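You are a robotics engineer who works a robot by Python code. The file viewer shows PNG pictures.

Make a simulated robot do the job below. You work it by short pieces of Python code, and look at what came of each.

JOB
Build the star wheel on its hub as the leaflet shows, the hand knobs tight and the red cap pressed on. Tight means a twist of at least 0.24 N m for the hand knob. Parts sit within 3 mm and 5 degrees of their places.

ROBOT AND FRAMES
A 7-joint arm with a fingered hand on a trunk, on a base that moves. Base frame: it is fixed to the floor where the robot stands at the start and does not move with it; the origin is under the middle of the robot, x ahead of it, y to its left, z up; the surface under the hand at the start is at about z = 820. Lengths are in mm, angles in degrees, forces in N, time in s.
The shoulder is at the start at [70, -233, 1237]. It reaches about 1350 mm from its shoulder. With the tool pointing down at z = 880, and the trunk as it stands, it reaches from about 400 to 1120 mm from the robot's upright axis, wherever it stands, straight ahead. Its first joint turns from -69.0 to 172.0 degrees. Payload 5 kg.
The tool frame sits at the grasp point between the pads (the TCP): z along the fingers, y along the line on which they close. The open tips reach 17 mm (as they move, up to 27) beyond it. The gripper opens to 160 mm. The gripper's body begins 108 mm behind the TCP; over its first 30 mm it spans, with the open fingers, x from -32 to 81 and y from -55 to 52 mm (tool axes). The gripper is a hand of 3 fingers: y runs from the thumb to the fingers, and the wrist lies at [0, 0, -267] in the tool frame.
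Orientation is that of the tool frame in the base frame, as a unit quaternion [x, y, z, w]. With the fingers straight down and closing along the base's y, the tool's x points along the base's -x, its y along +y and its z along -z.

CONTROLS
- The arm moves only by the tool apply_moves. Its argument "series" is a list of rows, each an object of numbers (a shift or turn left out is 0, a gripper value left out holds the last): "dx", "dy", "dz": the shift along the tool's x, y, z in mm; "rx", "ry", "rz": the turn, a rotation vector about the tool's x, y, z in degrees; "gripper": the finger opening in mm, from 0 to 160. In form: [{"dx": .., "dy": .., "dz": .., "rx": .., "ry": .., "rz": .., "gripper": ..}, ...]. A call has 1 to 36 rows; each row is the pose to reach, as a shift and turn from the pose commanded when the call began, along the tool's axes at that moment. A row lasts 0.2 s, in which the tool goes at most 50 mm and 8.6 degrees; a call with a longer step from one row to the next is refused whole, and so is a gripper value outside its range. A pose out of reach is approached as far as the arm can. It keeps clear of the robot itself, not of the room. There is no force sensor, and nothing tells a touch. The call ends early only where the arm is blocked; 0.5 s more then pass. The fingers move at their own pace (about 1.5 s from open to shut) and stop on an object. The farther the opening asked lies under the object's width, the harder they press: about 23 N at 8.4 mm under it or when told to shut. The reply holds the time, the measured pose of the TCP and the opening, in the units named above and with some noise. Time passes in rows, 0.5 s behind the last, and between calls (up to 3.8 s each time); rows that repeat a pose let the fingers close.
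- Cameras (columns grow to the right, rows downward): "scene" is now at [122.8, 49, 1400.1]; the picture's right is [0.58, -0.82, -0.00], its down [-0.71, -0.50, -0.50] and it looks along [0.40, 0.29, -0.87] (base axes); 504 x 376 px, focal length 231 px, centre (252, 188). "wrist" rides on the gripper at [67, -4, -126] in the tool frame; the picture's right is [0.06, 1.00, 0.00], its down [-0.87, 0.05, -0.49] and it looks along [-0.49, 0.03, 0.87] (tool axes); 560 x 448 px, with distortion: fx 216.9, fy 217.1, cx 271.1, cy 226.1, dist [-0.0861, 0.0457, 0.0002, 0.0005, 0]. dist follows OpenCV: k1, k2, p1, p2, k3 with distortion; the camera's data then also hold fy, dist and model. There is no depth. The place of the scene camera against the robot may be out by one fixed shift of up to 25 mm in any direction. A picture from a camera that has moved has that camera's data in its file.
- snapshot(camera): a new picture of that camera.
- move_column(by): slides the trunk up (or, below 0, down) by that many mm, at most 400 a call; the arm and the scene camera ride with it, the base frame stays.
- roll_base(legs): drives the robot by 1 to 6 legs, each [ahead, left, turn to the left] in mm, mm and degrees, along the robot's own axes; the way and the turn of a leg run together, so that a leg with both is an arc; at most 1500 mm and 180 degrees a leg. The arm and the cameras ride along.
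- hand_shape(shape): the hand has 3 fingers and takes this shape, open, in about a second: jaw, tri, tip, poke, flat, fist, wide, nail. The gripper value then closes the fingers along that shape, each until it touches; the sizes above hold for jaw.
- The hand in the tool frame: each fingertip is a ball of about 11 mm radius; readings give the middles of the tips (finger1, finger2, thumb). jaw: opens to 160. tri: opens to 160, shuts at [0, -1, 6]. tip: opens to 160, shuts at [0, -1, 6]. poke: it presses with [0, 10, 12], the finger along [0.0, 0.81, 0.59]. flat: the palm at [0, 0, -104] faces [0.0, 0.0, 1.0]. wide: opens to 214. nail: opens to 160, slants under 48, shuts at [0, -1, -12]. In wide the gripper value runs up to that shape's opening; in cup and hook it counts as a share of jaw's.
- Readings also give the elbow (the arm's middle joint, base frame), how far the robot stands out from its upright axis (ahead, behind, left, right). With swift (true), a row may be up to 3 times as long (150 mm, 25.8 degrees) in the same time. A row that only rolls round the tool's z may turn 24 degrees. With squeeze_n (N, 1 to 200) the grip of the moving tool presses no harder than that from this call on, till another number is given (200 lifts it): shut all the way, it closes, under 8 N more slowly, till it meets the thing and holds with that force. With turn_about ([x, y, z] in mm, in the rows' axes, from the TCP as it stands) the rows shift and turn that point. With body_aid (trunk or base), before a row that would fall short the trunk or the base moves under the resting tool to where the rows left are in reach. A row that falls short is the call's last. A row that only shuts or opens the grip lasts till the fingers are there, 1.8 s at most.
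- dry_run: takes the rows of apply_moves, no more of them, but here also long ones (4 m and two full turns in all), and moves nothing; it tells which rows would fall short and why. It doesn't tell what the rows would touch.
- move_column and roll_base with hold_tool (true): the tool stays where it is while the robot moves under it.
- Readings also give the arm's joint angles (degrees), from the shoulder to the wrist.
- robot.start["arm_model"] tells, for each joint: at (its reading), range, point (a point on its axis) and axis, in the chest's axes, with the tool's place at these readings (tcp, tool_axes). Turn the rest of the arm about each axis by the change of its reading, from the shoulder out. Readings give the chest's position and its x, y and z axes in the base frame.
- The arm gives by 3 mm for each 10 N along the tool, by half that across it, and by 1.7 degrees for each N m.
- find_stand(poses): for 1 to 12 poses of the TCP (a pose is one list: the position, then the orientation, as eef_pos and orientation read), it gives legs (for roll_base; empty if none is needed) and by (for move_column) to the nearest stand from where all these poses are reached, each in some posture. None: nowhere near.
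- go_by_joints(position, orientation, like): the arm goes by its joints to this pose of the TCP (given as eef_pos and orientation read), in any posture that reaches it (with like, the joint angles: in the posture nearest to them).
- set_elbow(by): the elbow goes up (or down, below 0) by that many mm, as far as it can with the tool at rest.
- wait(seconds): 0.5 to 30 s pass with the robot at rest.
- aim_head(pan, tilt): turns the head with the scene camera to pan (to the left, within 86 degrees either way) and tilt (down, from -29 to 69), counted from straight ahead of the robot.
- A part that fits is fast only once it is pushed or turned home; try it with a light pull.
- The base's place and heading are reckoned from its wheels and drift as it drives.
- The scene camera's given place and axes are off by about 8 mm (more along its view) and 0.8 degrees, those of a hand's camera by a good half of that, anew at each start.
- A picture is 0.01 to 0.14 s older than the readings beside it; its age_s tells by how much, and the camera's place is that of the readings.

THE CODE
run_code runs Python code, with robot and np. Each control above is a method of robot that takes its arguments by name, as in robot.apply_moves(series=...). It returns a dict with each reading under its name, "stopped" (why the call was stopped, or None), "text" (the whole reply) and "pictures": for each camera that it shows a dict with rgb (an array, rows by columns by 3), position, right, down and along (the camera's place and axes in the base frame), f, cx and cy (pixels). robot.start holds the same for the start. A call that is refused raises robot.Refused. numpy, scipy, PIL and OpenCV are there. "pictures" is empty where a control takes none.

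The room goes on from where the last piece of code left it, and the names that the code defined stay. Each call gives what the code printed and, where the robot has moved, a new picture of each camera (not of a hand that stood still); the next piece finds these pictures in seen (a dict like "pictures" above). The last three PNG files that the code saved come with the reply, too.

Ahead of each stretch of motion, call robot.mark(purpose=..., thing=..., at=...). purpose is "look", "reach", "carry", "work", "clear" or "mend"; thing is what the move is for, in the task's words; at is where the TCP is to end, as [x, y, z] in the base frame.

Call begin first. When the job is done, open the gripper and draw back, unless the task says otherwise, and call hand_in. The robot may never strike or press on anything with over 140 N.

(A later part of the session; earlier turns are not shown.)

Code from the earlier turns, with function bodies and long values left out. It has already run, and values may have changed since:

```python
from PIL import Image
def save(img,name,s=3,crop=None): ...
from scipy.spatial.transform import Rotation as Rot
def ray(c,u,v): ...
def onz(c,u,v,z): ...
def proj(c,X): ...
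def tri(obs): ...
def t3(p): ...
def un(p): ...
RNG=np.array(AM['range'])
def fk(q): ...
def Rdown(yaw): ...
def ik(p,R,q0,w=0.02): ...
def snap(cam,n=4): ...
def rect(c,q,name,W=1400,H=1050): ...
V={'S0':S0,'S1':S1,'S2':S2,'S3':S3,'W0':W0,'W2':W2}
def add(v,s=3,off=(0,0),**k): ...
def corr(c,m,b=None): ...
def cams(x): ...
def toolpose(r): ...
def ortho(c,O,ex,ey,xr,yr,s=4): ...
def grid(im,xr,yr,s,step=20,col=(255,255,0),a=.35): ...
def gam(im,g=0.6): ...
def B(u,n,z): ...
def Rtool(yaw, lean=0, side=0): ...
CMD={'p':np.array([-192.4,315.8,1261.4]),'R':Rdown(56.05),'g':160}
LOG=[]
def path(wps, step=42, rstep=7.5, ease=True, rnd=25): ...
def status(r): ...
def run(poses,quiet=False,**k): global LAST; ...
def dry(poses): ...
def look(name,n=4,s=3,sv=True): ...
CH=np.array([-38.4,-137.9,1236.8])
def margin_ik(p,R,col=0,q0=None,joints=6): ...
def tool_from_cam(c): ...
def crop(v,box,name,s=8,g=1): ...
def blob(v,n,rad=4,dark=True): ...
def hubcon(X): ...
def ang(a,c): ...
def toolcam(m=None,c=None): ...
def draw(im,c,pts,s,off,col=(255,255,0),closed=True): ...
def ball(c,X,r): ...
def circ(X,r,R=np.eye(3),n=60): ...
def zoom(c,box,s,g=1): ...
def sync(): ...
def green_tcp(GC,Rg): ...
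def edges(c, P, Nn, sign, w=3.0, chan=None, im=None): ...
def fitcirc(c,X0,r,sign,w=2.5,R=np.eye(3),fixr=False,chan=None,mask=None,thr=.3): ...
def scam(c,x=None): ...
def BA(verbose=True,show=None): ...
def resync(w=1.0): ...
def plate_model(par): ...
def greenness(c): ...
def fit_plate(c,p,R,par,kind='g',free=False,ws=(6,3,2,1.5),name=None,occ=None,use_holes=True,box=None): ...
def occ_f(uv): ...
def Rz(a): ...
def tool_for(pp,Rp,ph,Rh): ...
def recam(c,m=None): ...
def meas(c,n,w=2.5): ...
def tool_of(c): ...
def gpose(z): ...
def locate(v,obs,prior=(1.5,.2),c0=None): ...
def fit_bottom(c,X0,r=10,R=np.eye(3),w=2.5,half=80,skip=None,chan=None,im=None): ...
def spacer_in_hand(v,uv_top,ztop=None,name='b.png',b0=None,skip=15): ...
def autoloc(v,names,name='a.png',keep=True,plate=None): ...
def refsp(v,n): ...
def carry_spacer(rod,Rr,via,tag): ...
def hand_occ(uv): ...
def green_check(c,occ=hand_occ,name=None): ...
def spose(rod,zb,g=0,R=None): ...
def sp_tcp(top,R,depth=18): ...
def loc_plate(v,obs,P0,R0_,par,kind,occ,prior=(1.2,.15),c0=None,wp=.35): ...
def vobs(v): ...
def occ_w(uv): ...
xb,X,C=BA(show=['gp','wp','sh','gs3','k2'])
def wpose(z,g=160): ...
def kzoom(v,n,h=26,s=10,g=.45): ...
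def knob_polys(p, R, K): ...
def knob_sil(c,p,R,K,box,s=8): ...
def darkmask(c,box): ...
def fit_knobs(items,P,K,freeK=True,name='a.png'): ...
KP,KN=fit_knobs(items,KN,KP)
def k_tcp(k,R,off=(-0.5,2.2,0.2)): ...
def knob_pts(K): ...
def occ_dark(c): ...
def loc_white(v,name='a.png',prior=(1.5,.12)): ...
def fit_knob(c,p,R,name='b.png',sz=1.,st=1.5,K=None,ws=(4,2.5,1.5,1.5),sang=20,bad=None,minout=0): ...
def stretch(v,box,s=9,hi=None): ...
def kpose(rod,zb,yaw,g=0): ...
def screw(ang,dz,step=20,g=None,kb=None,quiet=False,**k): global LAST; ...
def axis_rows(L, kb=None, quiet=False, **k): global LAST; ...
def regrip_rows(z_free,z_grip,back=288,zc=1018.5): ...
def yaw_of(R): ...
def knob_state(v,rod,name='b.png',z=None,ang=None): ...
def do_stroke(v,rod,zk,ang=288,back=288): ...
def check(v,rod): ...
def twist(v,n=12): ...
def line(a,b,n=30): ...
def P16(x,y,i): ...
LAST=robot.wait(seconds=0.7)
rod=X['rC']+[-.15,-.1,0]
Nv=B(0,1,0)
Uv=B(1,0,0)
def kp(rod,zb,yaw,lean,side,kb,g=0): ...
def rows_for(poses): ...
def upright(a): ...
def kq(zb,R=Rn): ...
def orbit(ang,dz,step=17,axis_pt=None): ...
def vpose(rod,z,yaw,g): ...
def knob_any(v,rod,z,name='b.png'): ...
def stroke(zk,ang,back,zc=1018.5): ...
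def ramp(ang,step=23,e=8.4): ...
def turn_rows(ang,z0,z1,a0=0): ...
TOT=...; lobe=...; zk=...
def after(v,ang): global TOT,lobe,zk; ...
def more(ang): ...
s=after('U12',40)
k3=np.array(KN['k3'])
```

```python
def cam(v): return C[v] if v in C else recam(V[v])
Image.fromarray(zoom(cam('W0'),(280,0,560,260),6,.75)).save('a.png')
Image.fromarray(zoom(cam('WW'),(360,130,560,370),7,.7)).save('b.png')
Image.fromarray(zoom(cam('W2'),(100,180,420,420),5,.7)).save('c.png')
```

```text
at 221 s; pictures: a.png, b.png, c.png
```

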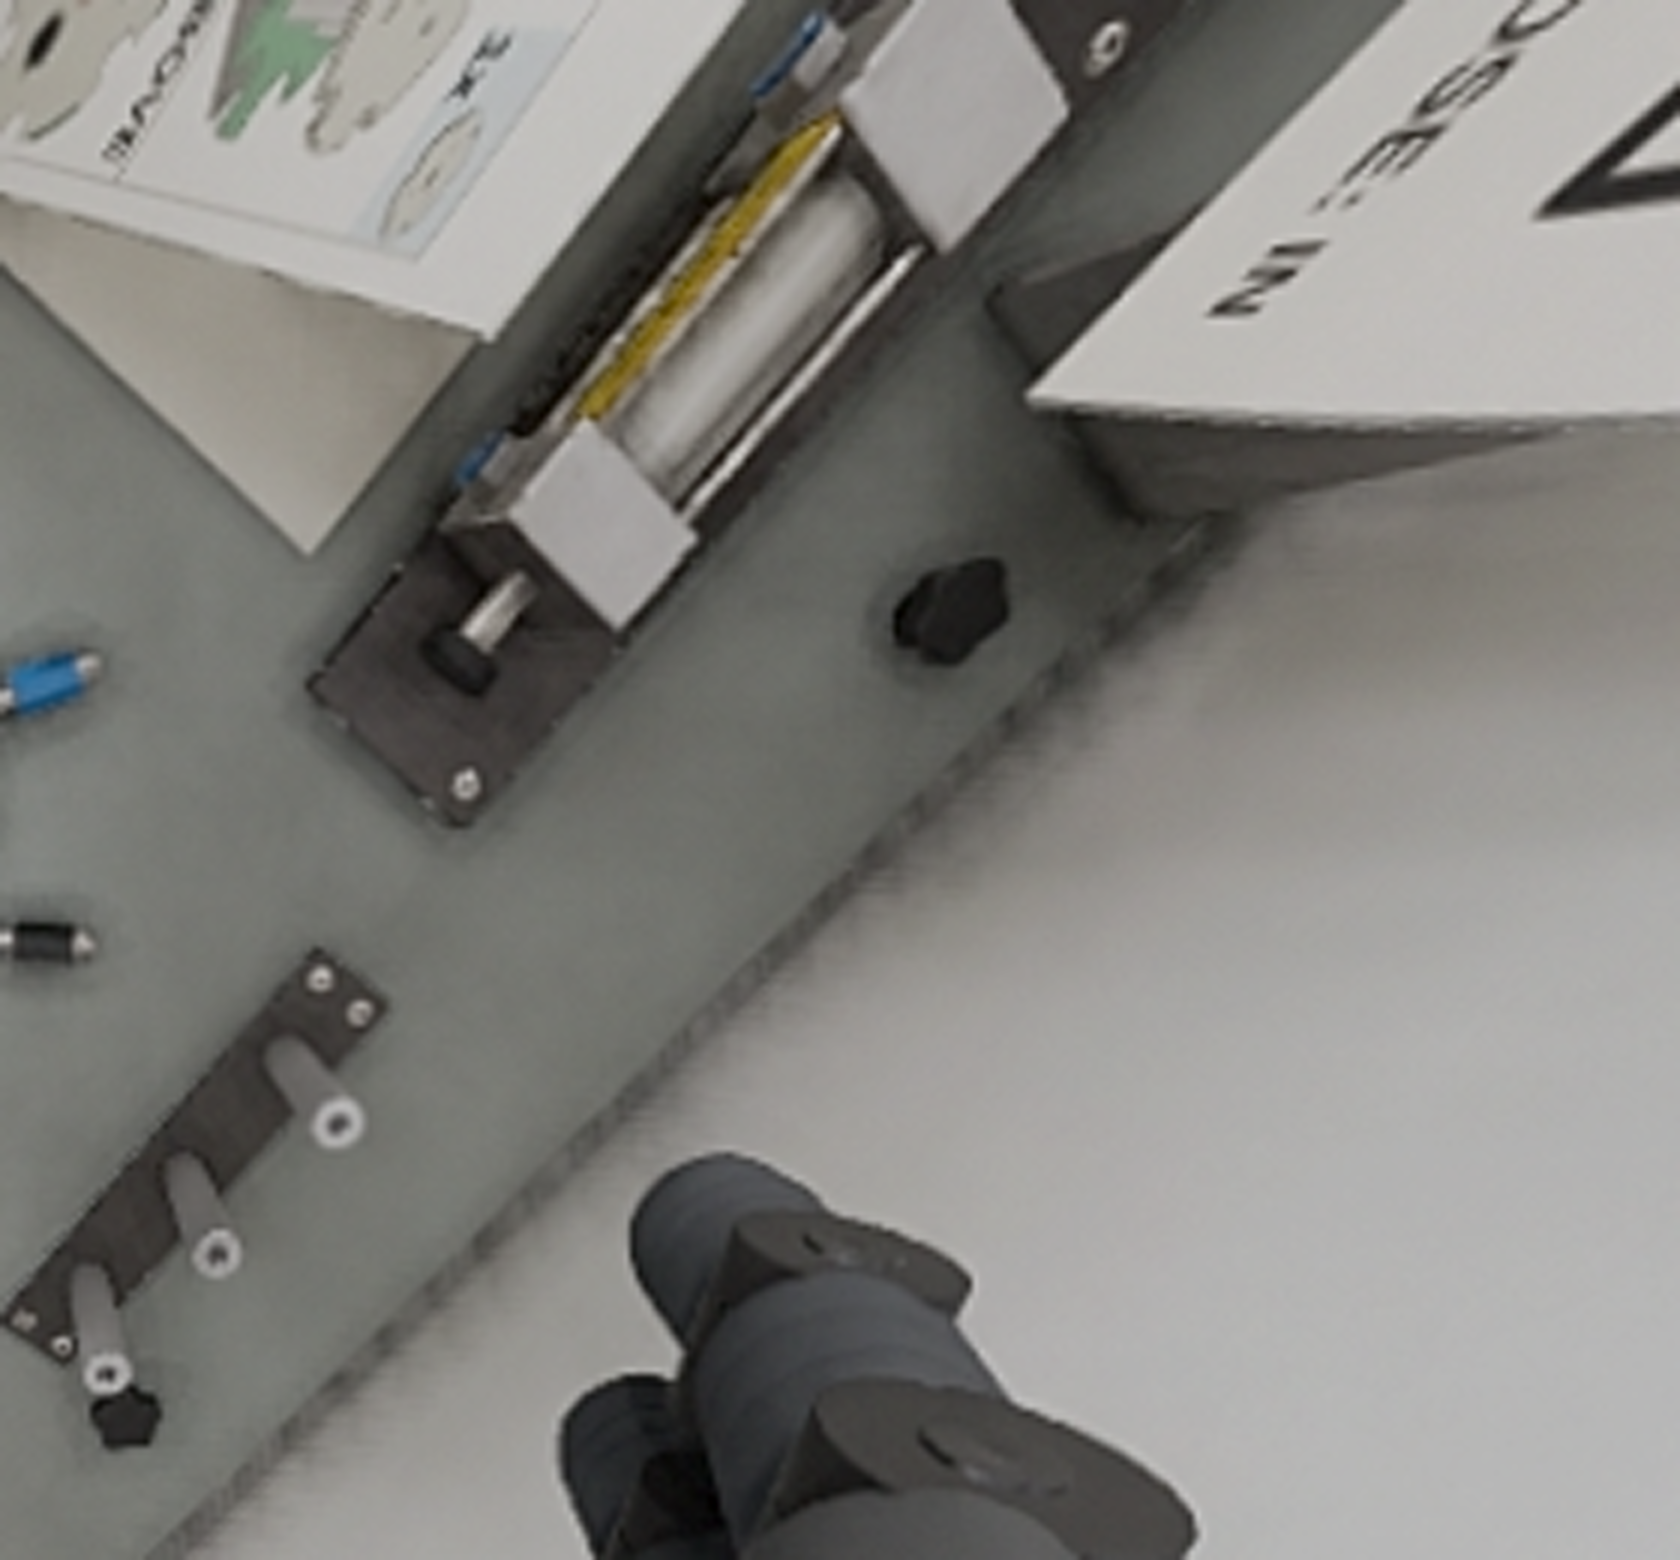

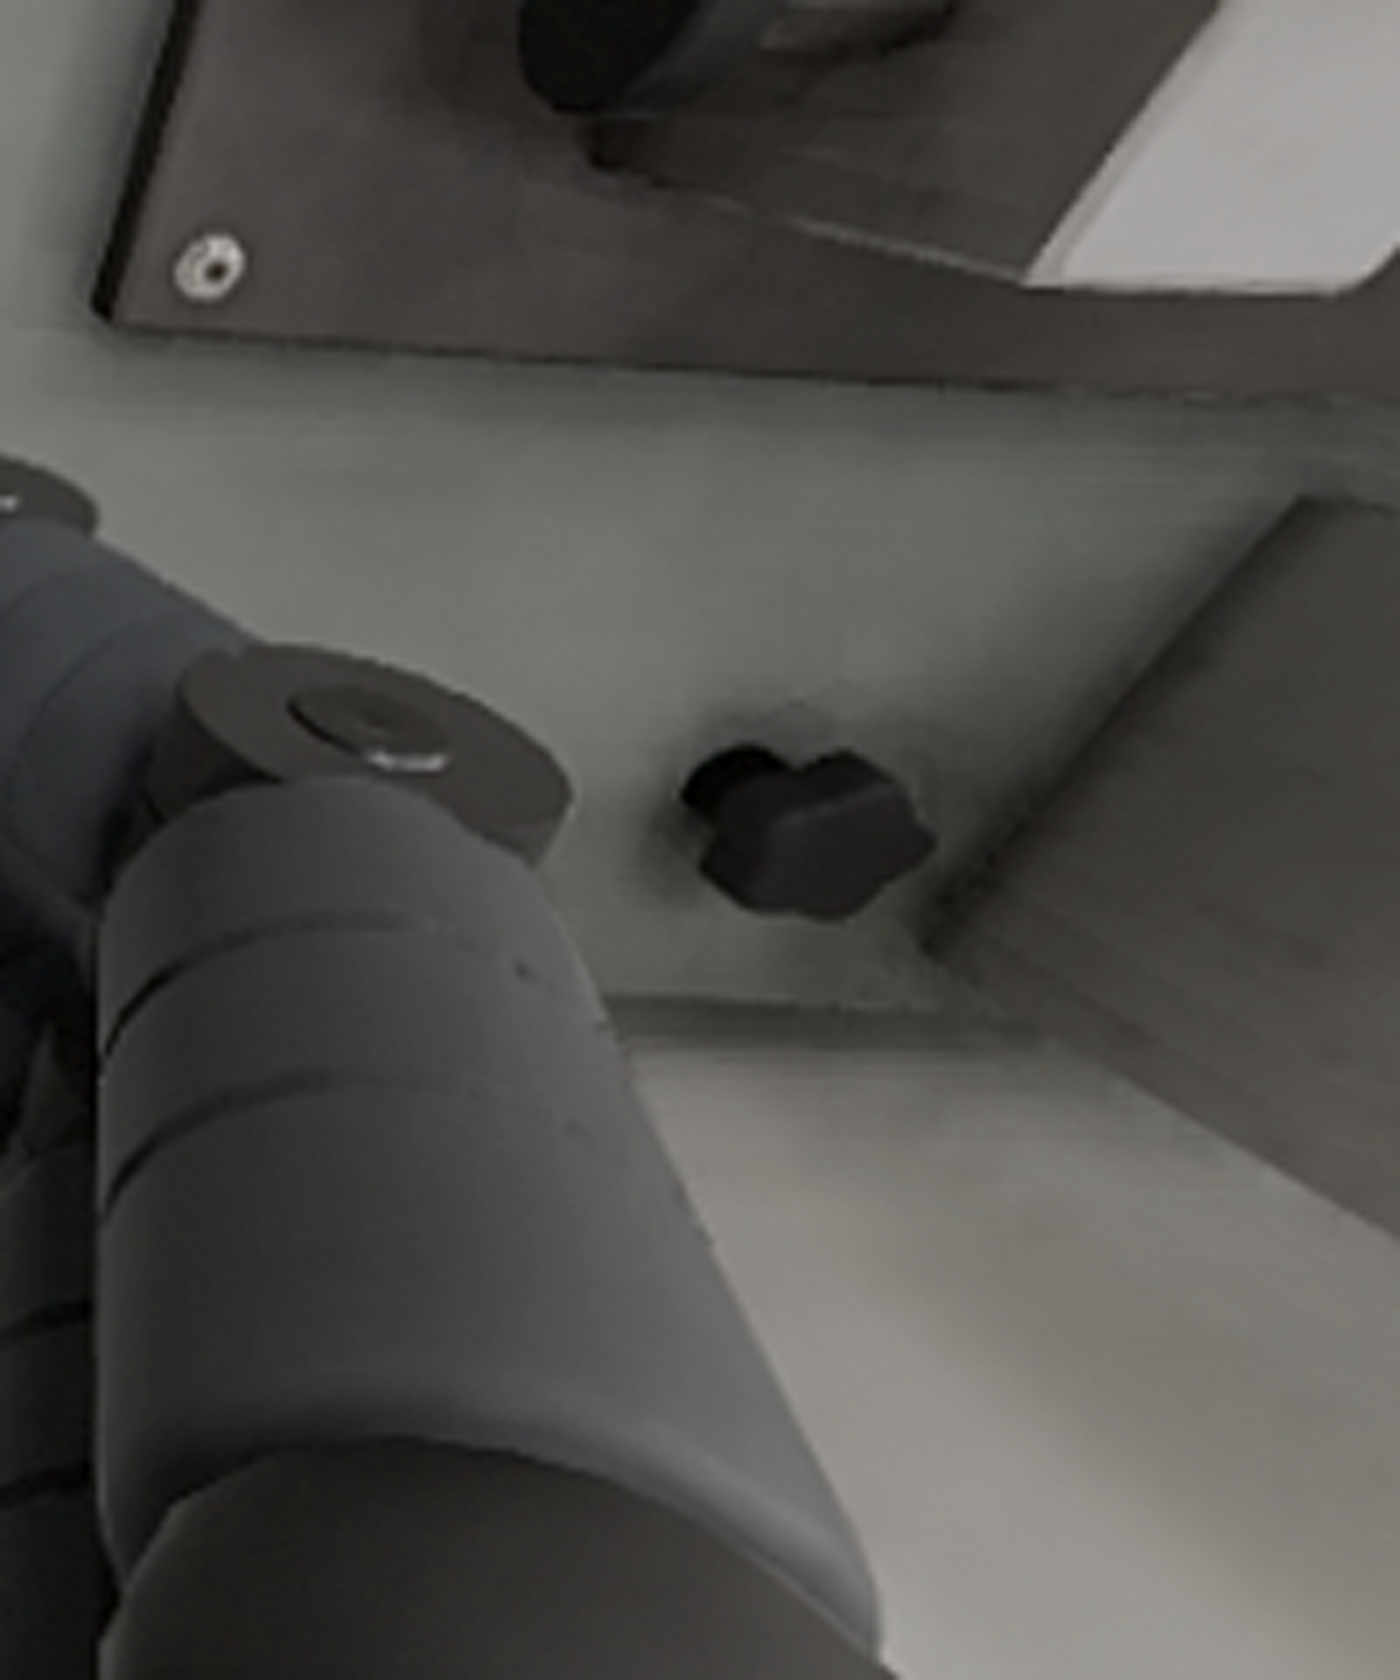

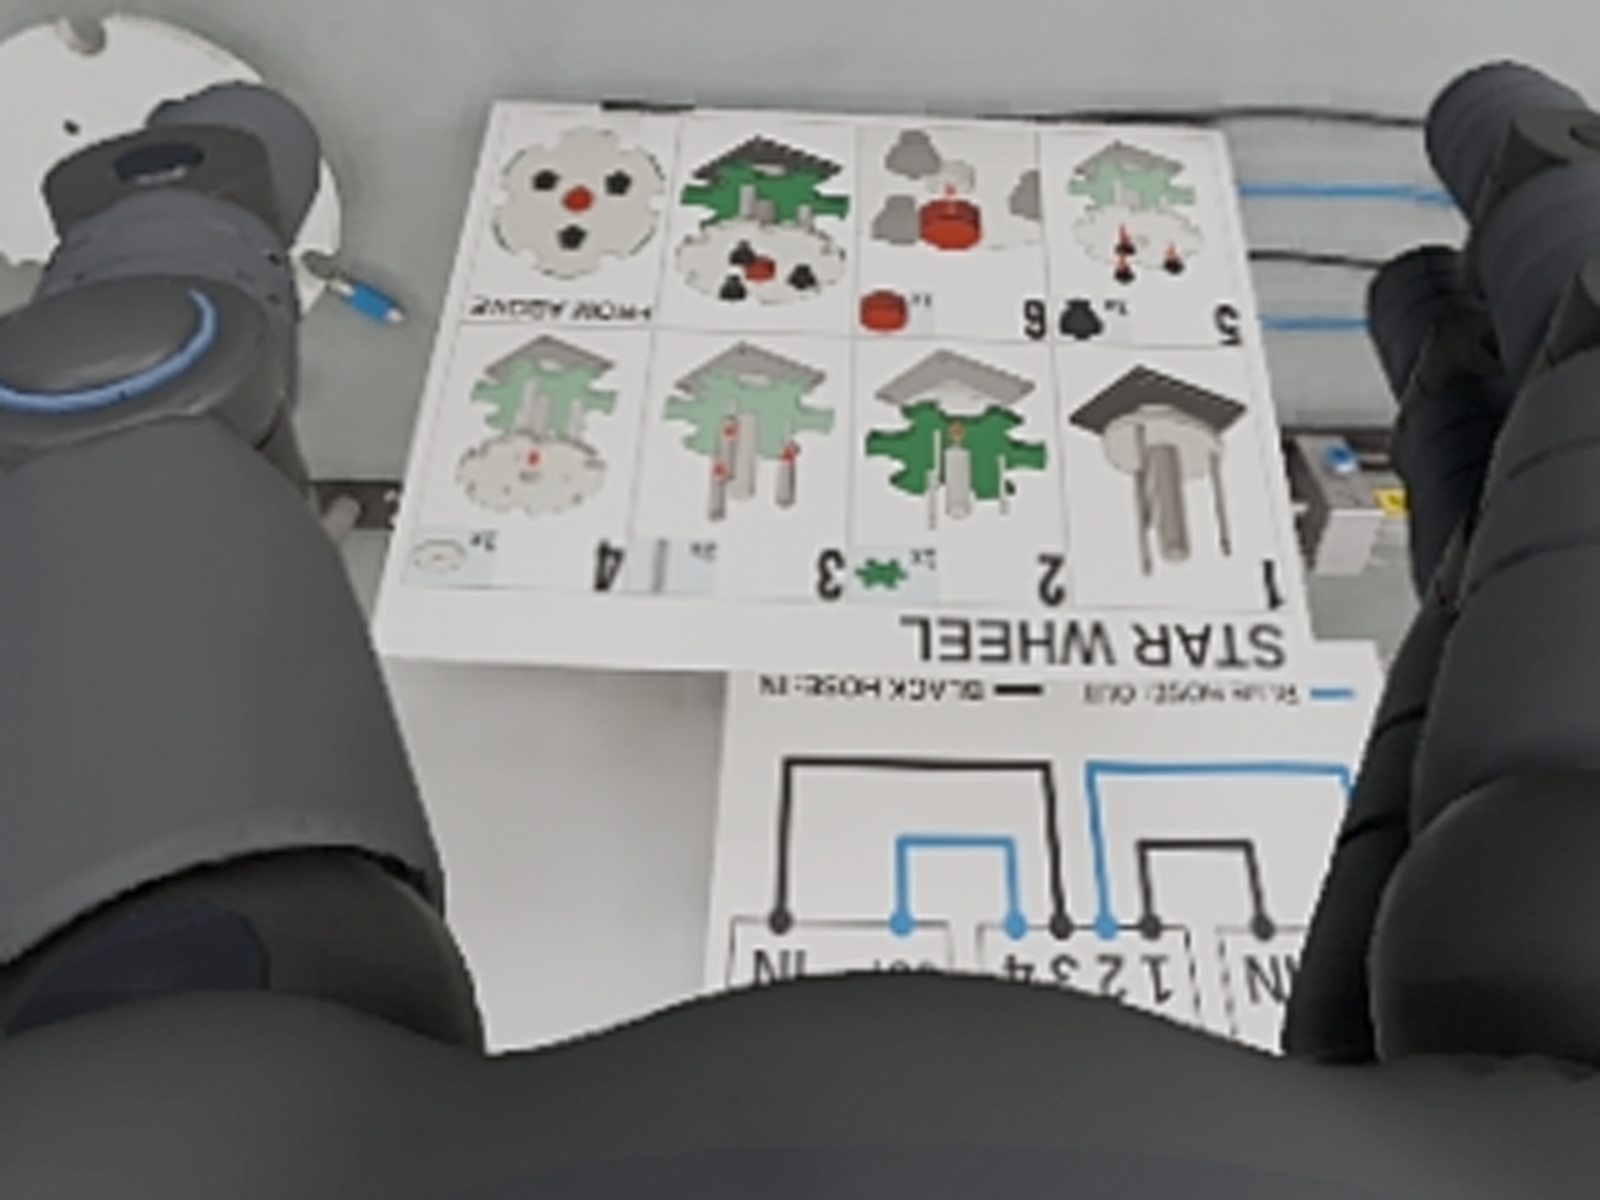

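```python
print({k_:un(X[k_]).round(0) for k_ in ('apL','apR','lb','lc','lcL','lf','cs','cap')})
f0=lambda x,y:(280+(x+.5)/6-.5,(y+.5)/6-.5);fw=lambda x,y:(360+(x+.5)/7-.5,130+(y+.5)/7-.5)
c0,cw=cam('W0'),cam('WW')
for nm,a,b in (('sup front',(990,295),(1305,495)),('sup back',(1135,522),(925,945))): print(nm,un(onz(c0,*f0(*a),820.5)),un(onz(cw,*fw(*b),820.5)))
print('edge',un(onz(c0,*f0(1100,615),820.5)),un(onz(cw,*fw(800,1005),820.5)))
def tr(L):
    A=np.zeros((3,3));b=np.zeros(3);rs=[]
    for c,uv in L:
        o,d=ray(c,*uv);d=d/np.linalg.norm(d);M=np.eye(3)-np.outer(d,d);A+=M;b+=M@o;rs.append((o,M))
    p=np.linalg.solve(A,b);return un(p).round(1),[round(float(np.linalg.norm(M@(p-o))),1) for o,M in rs]
sk=scam(V['S_k1']);fs=lambda x,y:((x+.5)/4-.5,150+(y+.5)/4-.5)
print('blk',tr([(c0,f0(618,628)),(cw,fw(1025,285))]),tr([(c0,f0(695,538)),(cw,fw(1340,292))]))
print('board low corner',tr([(c0,f0(1030,402)),(sk,fs(175,517))]))
print('leaflet top',tr([(c0,f0(490,340)),(sk,fs(288,492))]))
for v in ('S0','S1','S2','S3','SA','SC'): print(v,un(np.array(V[v]['position'])).round(0),proj(V[v],k3[:3]).round(0))
ims=[zoom(cam(v),b,5,.7) for v,b in (('WA',(380,200,560,448)),('WX',(380,140,560,388)))];Image.fromarray(np.hstack(ims)).save('a.png')
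ims=[zoom(cam(v),b,8,.7) for v,b in (('WY1',(160,310,360,400)),('WZ',(160,310,360,400)))];Image.fromarray(np.vstack(ims)).save('b.png')
```

```text
{'apL': array([-670.,  787., 1197.]), 'apR': array([-255.,  797., 1191.]), 'lb': array([-113.,  530.,  820.]), 'lc': array([-114.,  490., 1082.]), 'lcL': array([-528.,  496., 1084.]), 'lf': array([-118.,  339.,  822.]), 'cs': array([-88., 636., 830.]), 'cap': array([385., 658., 835.])}
sup front [-306.63  672.26  820.5 ] [-304.44  671.94  820.5 ]
sup back [-300.3   778.07  820.5 ] [-302.58  779.61  820.5 ]
edge [-277.44  796.54  820.5 ] [-284.79  798.33  820.5 ]
blk (array([-143.4,  616.1,  902.1]), [0.3, 0.3]) (array([-176. ,  616.7,  901.9]), [0.4, 0.4])
board low corner (array([-251.8,  666.6,  914.2]), [0.3, 0.3])
leaflet top (array([-112.5,  490.3, 1082.6]), [0.9, 0.9])
S0 [  80.  105. 1400.] [[ 74. 150.]]
S1 [   8.  127. 1425.] [[250. 173.]]
S2 [  -1.   14. 1431.] [[265. 169.]]
S3 [ 105.    1. 1429.] [[ 12. 240.]]
SA [ 110.    3. 1629.] [[ 51. 274.]]
SC [ 114.    1. 1629.] [[ 50. 274.]]
at 221 s; pictures: a.png, b.png
```

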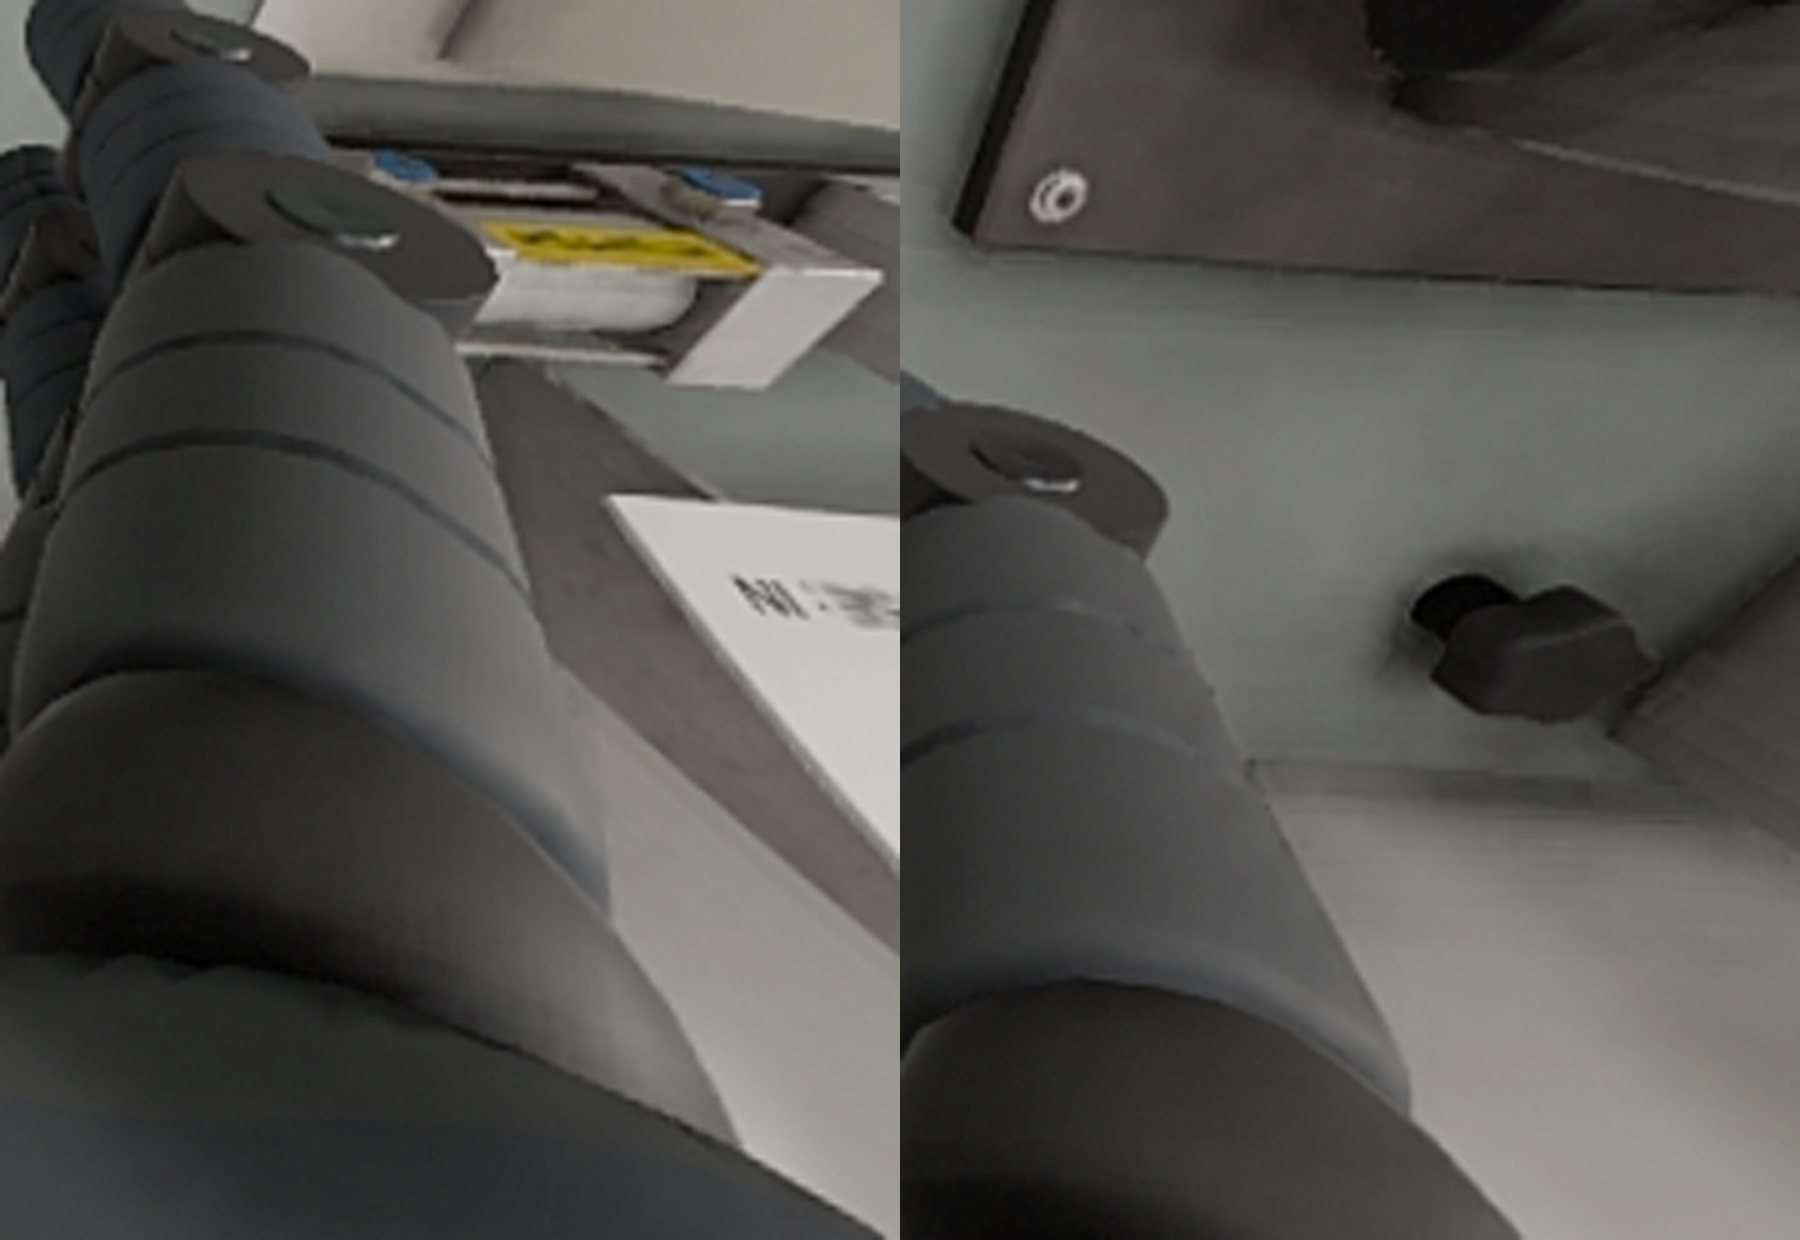

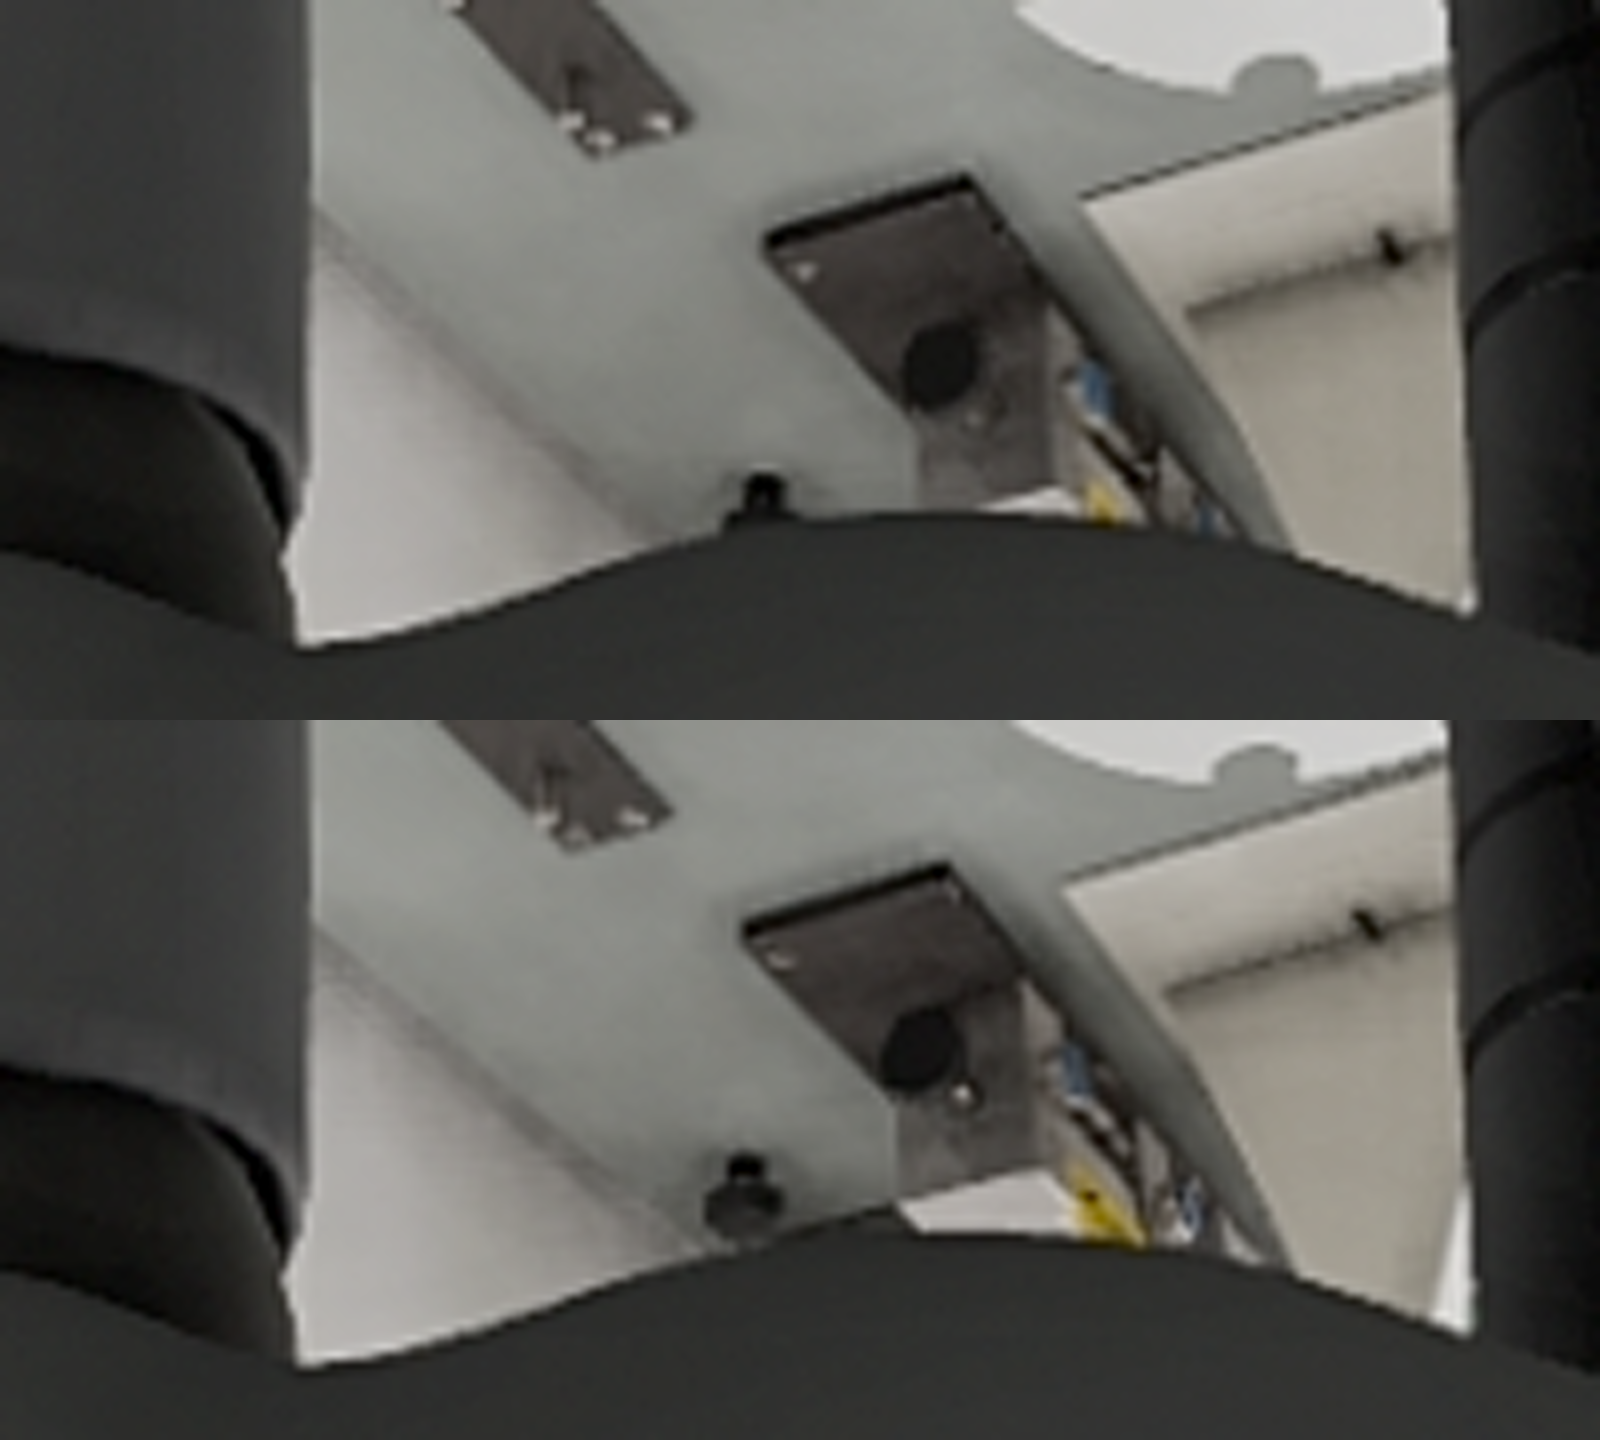

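```python
tc=toolcam(c=V['U3'])
def onx(c,u,v,x):
    o,d=ray(c,u,v);return o+d*(x-o[0])/d[0]
for nm,uv,xs in (('th prox',(136,246),(11,13,15,17)),('th prox outer',(104,255),(11,13,15)),('th dist',(205,216),(9,11,13)),('f1 prox',(415,235),(24,26,28)),('f1 prox outer',(444,243),(24,26,28)),('f1 dist',(357,200),(24,26))):
    print(nm,[onx(tc,*uv,x).round(1) for x in xs])
print(RNG,CH,robot.start['arm_model'])
s=V['S_u0'];save(s['rgb'],'a.png',8,(120,40,320,240))
```

```text
th prox [array([ 11. , -66.7, -48.7]), array([ 13. , -64.7, -51.4]), array([ 15. , -62.7, -54. ]), array([ 17. , -60.8, -56.7])]
th prox outer [array([ 11. , -76.8, -56.7]), array([ 13. , -74.5, -59.1]), array([ 15. , -72.3, -61.4])]
th dist [array([  9. , -43.8, -11. ]), array([ 11. , -42.6, -14.8]), array([ 13. , -41.4, -18.5])]
f1 prox [array([ 24. ,  64.8, -46.2]), array([ 26. ,  61.9, -49.7]), array([ 28. ,  59. , -53.1])]
f1 prox outer [array([ 24. ,  75.2, -52. ]), array([ 26. ,  71.9, -55.2]), array([ 28. ,  68.5, -58.5])]
f1 dist [array([24. , 50.2, -6.8]), array([ 26. ,  47.9, -11.8])]
[[ -66.  170.]
 [ -23.  147.]
 [-147.  147.]
 [   2.  144.]
 [ -84.   84.]
 [-115.  115.]
 [-172.  172.]] [ -38.4 -137.9 1236.8] {'at': [134.24, -17.33, -71.93, 99.34, -83.67, 41.31, 125.97], 'range': [[-66.0, 170.0], [-23.0, 147.0], [-147.0, 147.0], [2.0, 144.0], [-84.0, 84.0], [-115.0, 115.0], [-172.0, 172.0]], 'point': [[66.4, -145.6, 0.7], [66.4, -233.5, 0.7], [181.3, -183.4, 113.2], [433.6, -32.1, 376.7], [233.9, 343.9, 365.6], [284.6, 380.4, 295.1], [284.8, 380.4, 240.1]], 'axis': [[0.0, -1.0, -0.0003], [0.6997, 0.0002, -0.7144], [0.682, 0.2977, 0.668], [-0.5992, -0.2963, 0.7438], [0.6049, 0.4411, 0.663], [-0.5873, 0.8094, -0.0025], [0.0046, 0.0002, -1.0]], 'slides': [False, False, False, False, False, False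, False], 'tcp': [285.8, 380.5, 28.4], 'tool_axes': [[-1.0, 0.0001, -0.0046], [0.0001, 1.0, 0.0002], [0.0046, 0.0002, -1.0]]}
at 221 s; pictures: a.png
```

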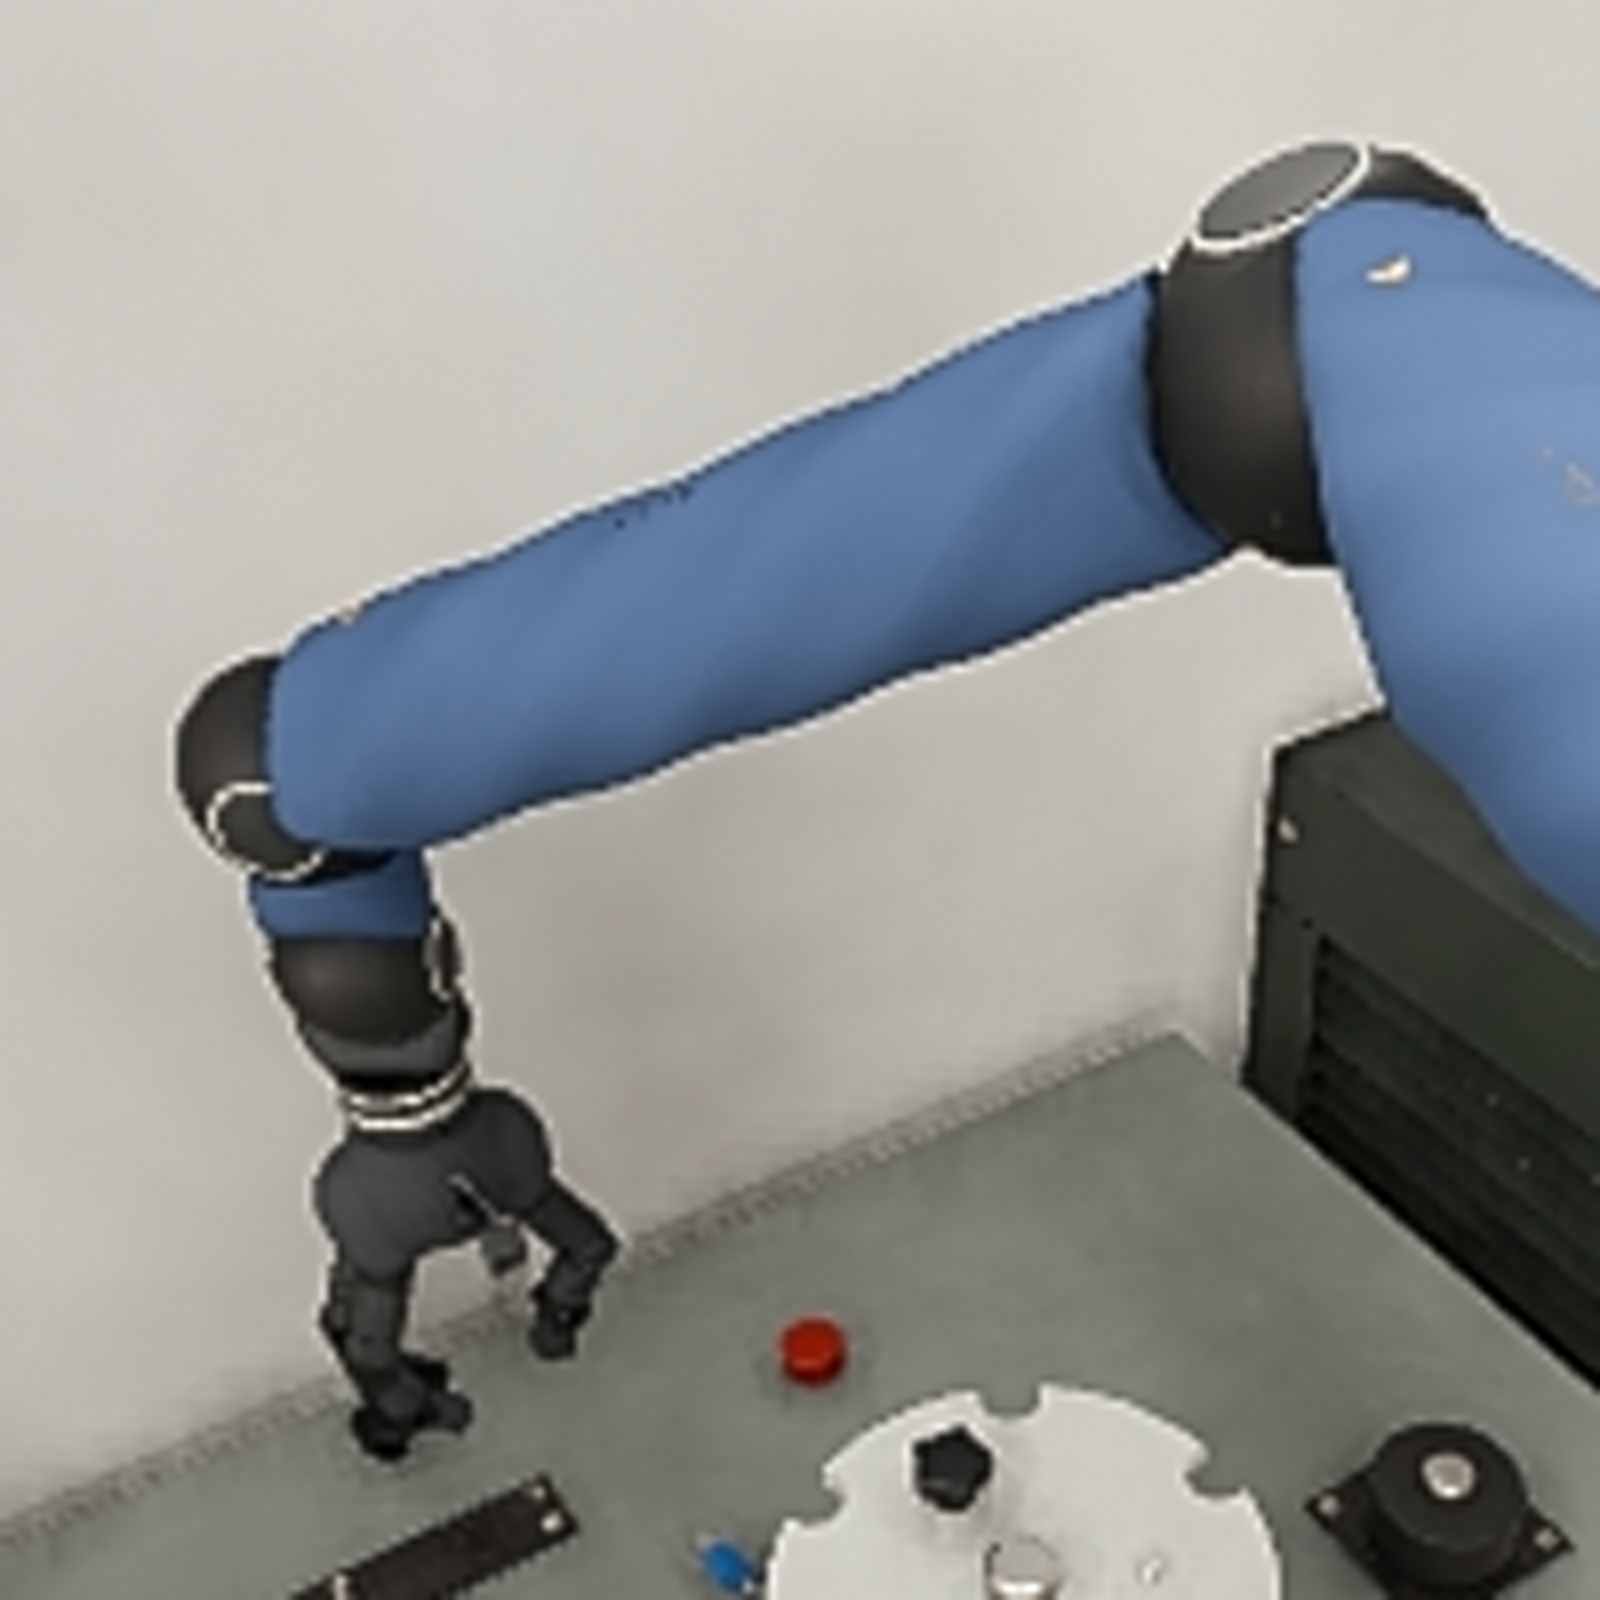

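```python
def hand_spheres(g=40):
    S=[];dy=(g-42)/2
    def cap(a,b,r0,r1,n=5):
        for t in np.linspace(0,1,n): S.append([*(np.array(a)*(1-t)+np.array(b)*t),r0*(1-t)+r1*t])
    for x,s in((0,-1),(15,1),(-15,1)):
        rr=1.1 if x==0 else 1
        a,b,c_,d=(x,s*(32+dy),6),(x,s*(46+dy*.9),-14),(x,s*(64+dy*.55),-51),(x,s*38,-115)
        cap(a,b,11,13,3);cap(b,c_,13,15*rr,4);cap(c_,d,15*rr,17*rr,5)
    for y in(-28,-14,0,14,28):
        for z in(-125,-145): S.append([-6,y,z,30]);S.append([6,y,z,30])
    cap((67,-4,-126),(35,-4,-150),19,16,3);cap((0,0,-175),(0,0,-267),38,48,5)
    return np.array(S,float)
MB=np.array([Uv,Nv,[0,0,1.]])
def sd_box(P,lo,hi):
    d=np.maximum(np.array(lo)-P,P-np.array(hi));return np.linalg.norm(np.maximum(d,0),axis=1)+np.minimum(d.max(1),0)
def sd_slab(P,a,b,u0,u1,th):
    a,b=np.array(a,float),np.array(b,float);L=np.linalg.norm(b-a);e=(b-a)/L;q=P[:,1:]-a
    return sd_box(np.c_[P[:,0],q@e,q@np.array([e[1],-e[0]])],(u0,0,-1),(u1,L,th))
def clear(Pw,r):
    P=Pw@MB.T
    D=dict(wall=(797-(P[:,0]+280)*.0205)-P[:,1],board=sd_slab(P,(666,913),(797,1191),-670,-251,5),stand=sd_box(P,(-620,672,800),(-301,780,940)),
      cyl=np.minimum(sd_box(P,(-380,555,800),(-142,618,903)),sd_box(P,(-420,545,800),(-74,647,832))),rodend=sd_box(P,(-143,575,850),(-95,608,892)),
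      leaf=np.minimum(sd_slab(P,(339,822),(491,1083),-530,-112,5),sd_slab(P,(491,1083),(531,820),-530,-112,5)),table=P[:,2]-820.5,rack=sd_box(P,(15,630,800),(230,685,852)),
      wheel=np.maximum(np.hypot(P[:,0]-334.3,P[:,1]-372.5)-133,P[:,2]-1011))
    return {k_:float((v-r).min()) for k_,v in D.items()}
HS=hand_spheres(38);kc=k3[:3]-[0,0,6]
def g3(yaw,lean,side):
    R=Rtool(yaw,lean,side);return kc-R@np.array([0,2.6,5.5]),R
res=[]
for yaw in range(-180,180,5):
    for lean in range(-40,41,2):
        for side in range(-16,17,2):
            p,R=g3(yaw,lean,side);d=clear(p+HS[:,:3]@R.T,HS[:,3]);d.pop('table');m=min(d.values())
            if m>5: res.append((round(float(np.degrees(np.arccos(-R[2,2]))),1),round(m,1),yaw,lean,side,min(d,key=d.get)))
for thr in (6,9,12,15,18):
    print(thr);
    for sm in (0,4,8,16):
        L=sorted([r for r in res if r[1]>=thr and abs(r[4])<=sm]);print('  side<=',sm,L[:3])
```

```text
6
  side<= 0 []
  side<= 4 [(40.0, 6.7, -65, 40, -2, 'wall'), (40.2, 7.5, -65, 40, -4, 'board')]
  side<= 8 [(38.4, 6.2, -60, 38, -6, 'wall'), (40.0, 6.7, -65, 40, -2, 'wall'), (40.2, 7.5, -65, 40, -4, 'board')]
  side<= 16 [(38.4, 6.2, -60, 38, -6, 'wall'), (40.0, 6.7, -65, 40, -2, 'wall'), (40.2, 7.5, -65, 40, -4, 'board')]
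9
  side<= 0 []
  side<= 4 []
  side<= 8 []
  side<= 16 []
12
  side<= 0 []
  side<= 4 []
  side<= 8 []
  side<= 16 []
15
  side<= 0 []
  side<= 4 []
  side<= 8 []
  side<= 16 []
18
  side<= 0 []
  side<= 4 []
  side<= 8 []
  side<= 16 []
at 221 s; pictures: none, as the robot has not moved
```

```python
HS=hand_spheres(36)
res=[]
for yaw in range(-180,180,4):
    for lean in range(-70,71,4):
        for side in range(-24,25,4):
            p,R=g3(yaw,lean,side)
            if R[:,2]@Uv>0: continue
            d=clear(p+HS[:,:3]@R.T,HS[:,3]);d.pop('table');wl=d.pop('wall');m=min(d.values())
            res.append((np.degrees(np.arccos(-R[2,2])),m,wl,yaw,lean,side,min(d,key=d.get)))
for gap in (0,15):
  print('wall gap',gap)
  for t in (12,16,20,24,28,32,40,48,56,64):
    for sg in (1,-1):
        L=[r for r in res if r[0]<=t+.5 and r[4]*sg>=0 and abs(r[5])<=12];r=max(L,key=lambda r:min(r[1],r[2]+gap));print('  tilt',t,[round(float(x),1) for x in r[:6]],r[6],end='   |')
    print()
```

```text
wall gap 0
  tilt 12 [12.2, -0.3, 3.3, 28.0, 2.0, -12.0] board   |  tilt 12 [12.2, -1.6, -1.1, 76.0, -2.0, -12.0] stand   |
  tilt 16 [13.4, 1.6, 1.4, 32.0, 6.0, -12.0] stand   |  tilt 16 [13.4, 1.4, 2.8, 88.0, -6.0, -12.0] board   |
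  tilt 20 [13.4, 1.6, 1.4, 32.0, 6.0, -12.0] stand   |  tilt 20 [13.4, 1.4, 2.8, 88.0, -6.0, -12.0] board   |
  tilt 24 [13.4, 1.6, 1.4, 32.0, 6.0, -12.0] stand   |  tilt 24 [13.4, 1.4, 2.8, 88.0, -6.0, -12.0] board   |
  tilt 28 [13.4, 1.6, 1.4, 32.0, 6.0, -12.0] stand   |  tilt 28 [28.5, 2.6, 3.1, 100.0, -26.0, -12.0] board   |
  tilt 32 [13.4, 1.6, 1.4, 32.0, 6.0, -12.0] stand   |  tilt 32 [32.1, 2.8, 5.0, 100.0, -30.0, -12.0] board   |
  tilt 40 [38.7, 6.6, 5.8, -56.0, 38.0, -8.0] board   |  tilt 40 [39.6, 3.5, 5.7, 128.0, -38.0, 12.0] board   |
  tilt 48 [46.1, 11.5, 11.7, -64.0, 46.0, -4.0] cyl   |  tilt 48 [47.2, 8.4, 12.7, 124.0, -46.0, 12.0] board   |
  tilt 56 [50.5, 11.8, 11.8, -76.0, 50.0, 8.0] cyl   |  tilt 56 [54.4, 9.3, 8.9, 108.0, -54.0, -8.0] board   |
  tilt 64 [50.5, 11.8, 11.8, -76.0, 50.0, 8.0] cyl   |  tilt 64 [54.4, 9.3, 8.9, 108.0, -54.0, -8.0] board   |
wall gap 15
  tilt 12 [12.2, -0.3, 3.3, 28.0, 2.0, -12.0] board   |  tilt 12 [10.0, 4.4, -10.0, -168.0, -6.0, 8.0] board   |
  tilt 16 [15.6, 3.7, -7.2, 32.0, 10.0, -12.0] stand   |  tilt 16 [13.4, 8.4, -3.4, -168.0, -6.0, 12.0] board   |
  tilt 20 [15.6, 3.7, -7.2, 32.0, 10.0, -12.0] stand   |  tilt 20 [13.4, 8.4, -3.4, -168.0, -6.0, 12.0] board   |
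  tilt 24 [15.6, 3.7, -7.2, 32.0, 10.0, -12.0] stand   |  tilt 24 [13.4, 8.4, -3.4, -168.0, -6.0, 12.0] board   |
  tilt 28 [26.0, 4.4, -10.8, -52.0, 26.0, 0.0] board   |  tilt 28 [13.4, 8.4, -3.4, -168.0, -6.0, 12.0] board   |
  tilt 32 [30.0, 8.7, -9.5, -52.0, 30.0, 0.0] board   |  tilt 32 [13.4, 8.4, -3.4, -168.0, -6.0, 12.0] board   |
  tilt 40 [38.2, 14.2, -2.2, -52.0, 38.0, -4.0] board   |  tilt 40 [39.6, 10.5, -2.0, 136.0, -38.0, 12.0] board   |
  tilt 48 [46.1, 19.6, 4.0, -56.0, 46.0, -4.0] cyl   |  tilt 48 [47.2, 15.1, -0.5, 136.0, -46.0, 12.0] cyl   |
  tilt 56 [46.1, 19.6, 4.0, -56.0, 46.0, -4.0] cyl   |  tilt 56 [50.5, 14.6, 3.8, 128.0, -50.0, 8.0] cyl   |
  tilt 64 [46.1, 19.6, 4.0, -56.0, 46.0, -4.0] cyl   |  tilt 64 [62.7, 14.8, 0.6, 112.0, -62.0, -12.0] cyl   |
at 221 s; pictures: none, as the robot has not moved
```

```python
def over(im,c,Pw,r,s,off,col=(255,255,0)):
    for p,rr in zip(Pw,r):
        d=p-c['position'];L=np.linalg.norm(d)
        if L<rr*1.3 or d@c['along']<.35*L: continue
        d/=L;a=np.cross(d,[.3,.5,.8]);a/=np.linalg.norm(a);b=np.cross(d,a);t=np.linspace(0,2*np.pi,40)[:,None];k_=np.sqrt(1-(rr/L)**2)
        draw(im,c,p-d*rr*rr/L+rr*k_*(a*np.cos(t)+b*np.sin(t)),s,off,col)
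H=hand_spheres(42);tc=toolcam(c=V['U3']);im=zoom(tc,(40,150,520,448),3,.55);over(im,tc,H[:36,:3],H[:36,3],3,(40,150));Image.fromarray(im).save('a.png')
ims=[]
for v,u,box,g in(('S_u0','U0',(130,115,220,235),42),('S_k1','T8c',(195,130,285,250),33)):
    s=scam(V[v]);pt,Rt=tool_of(C[u]);H=hand_spheres(g);im=zoom(s,box,10,.7);over(im,s,pt+H[:,:3]@Rt.T,H[:,3],10,box[:2]);ims.append(im)
Image.fromarray(np.hstack(ims)).save('b.png')
```

```text
at 221 s; pictures: a.png, b.png
```

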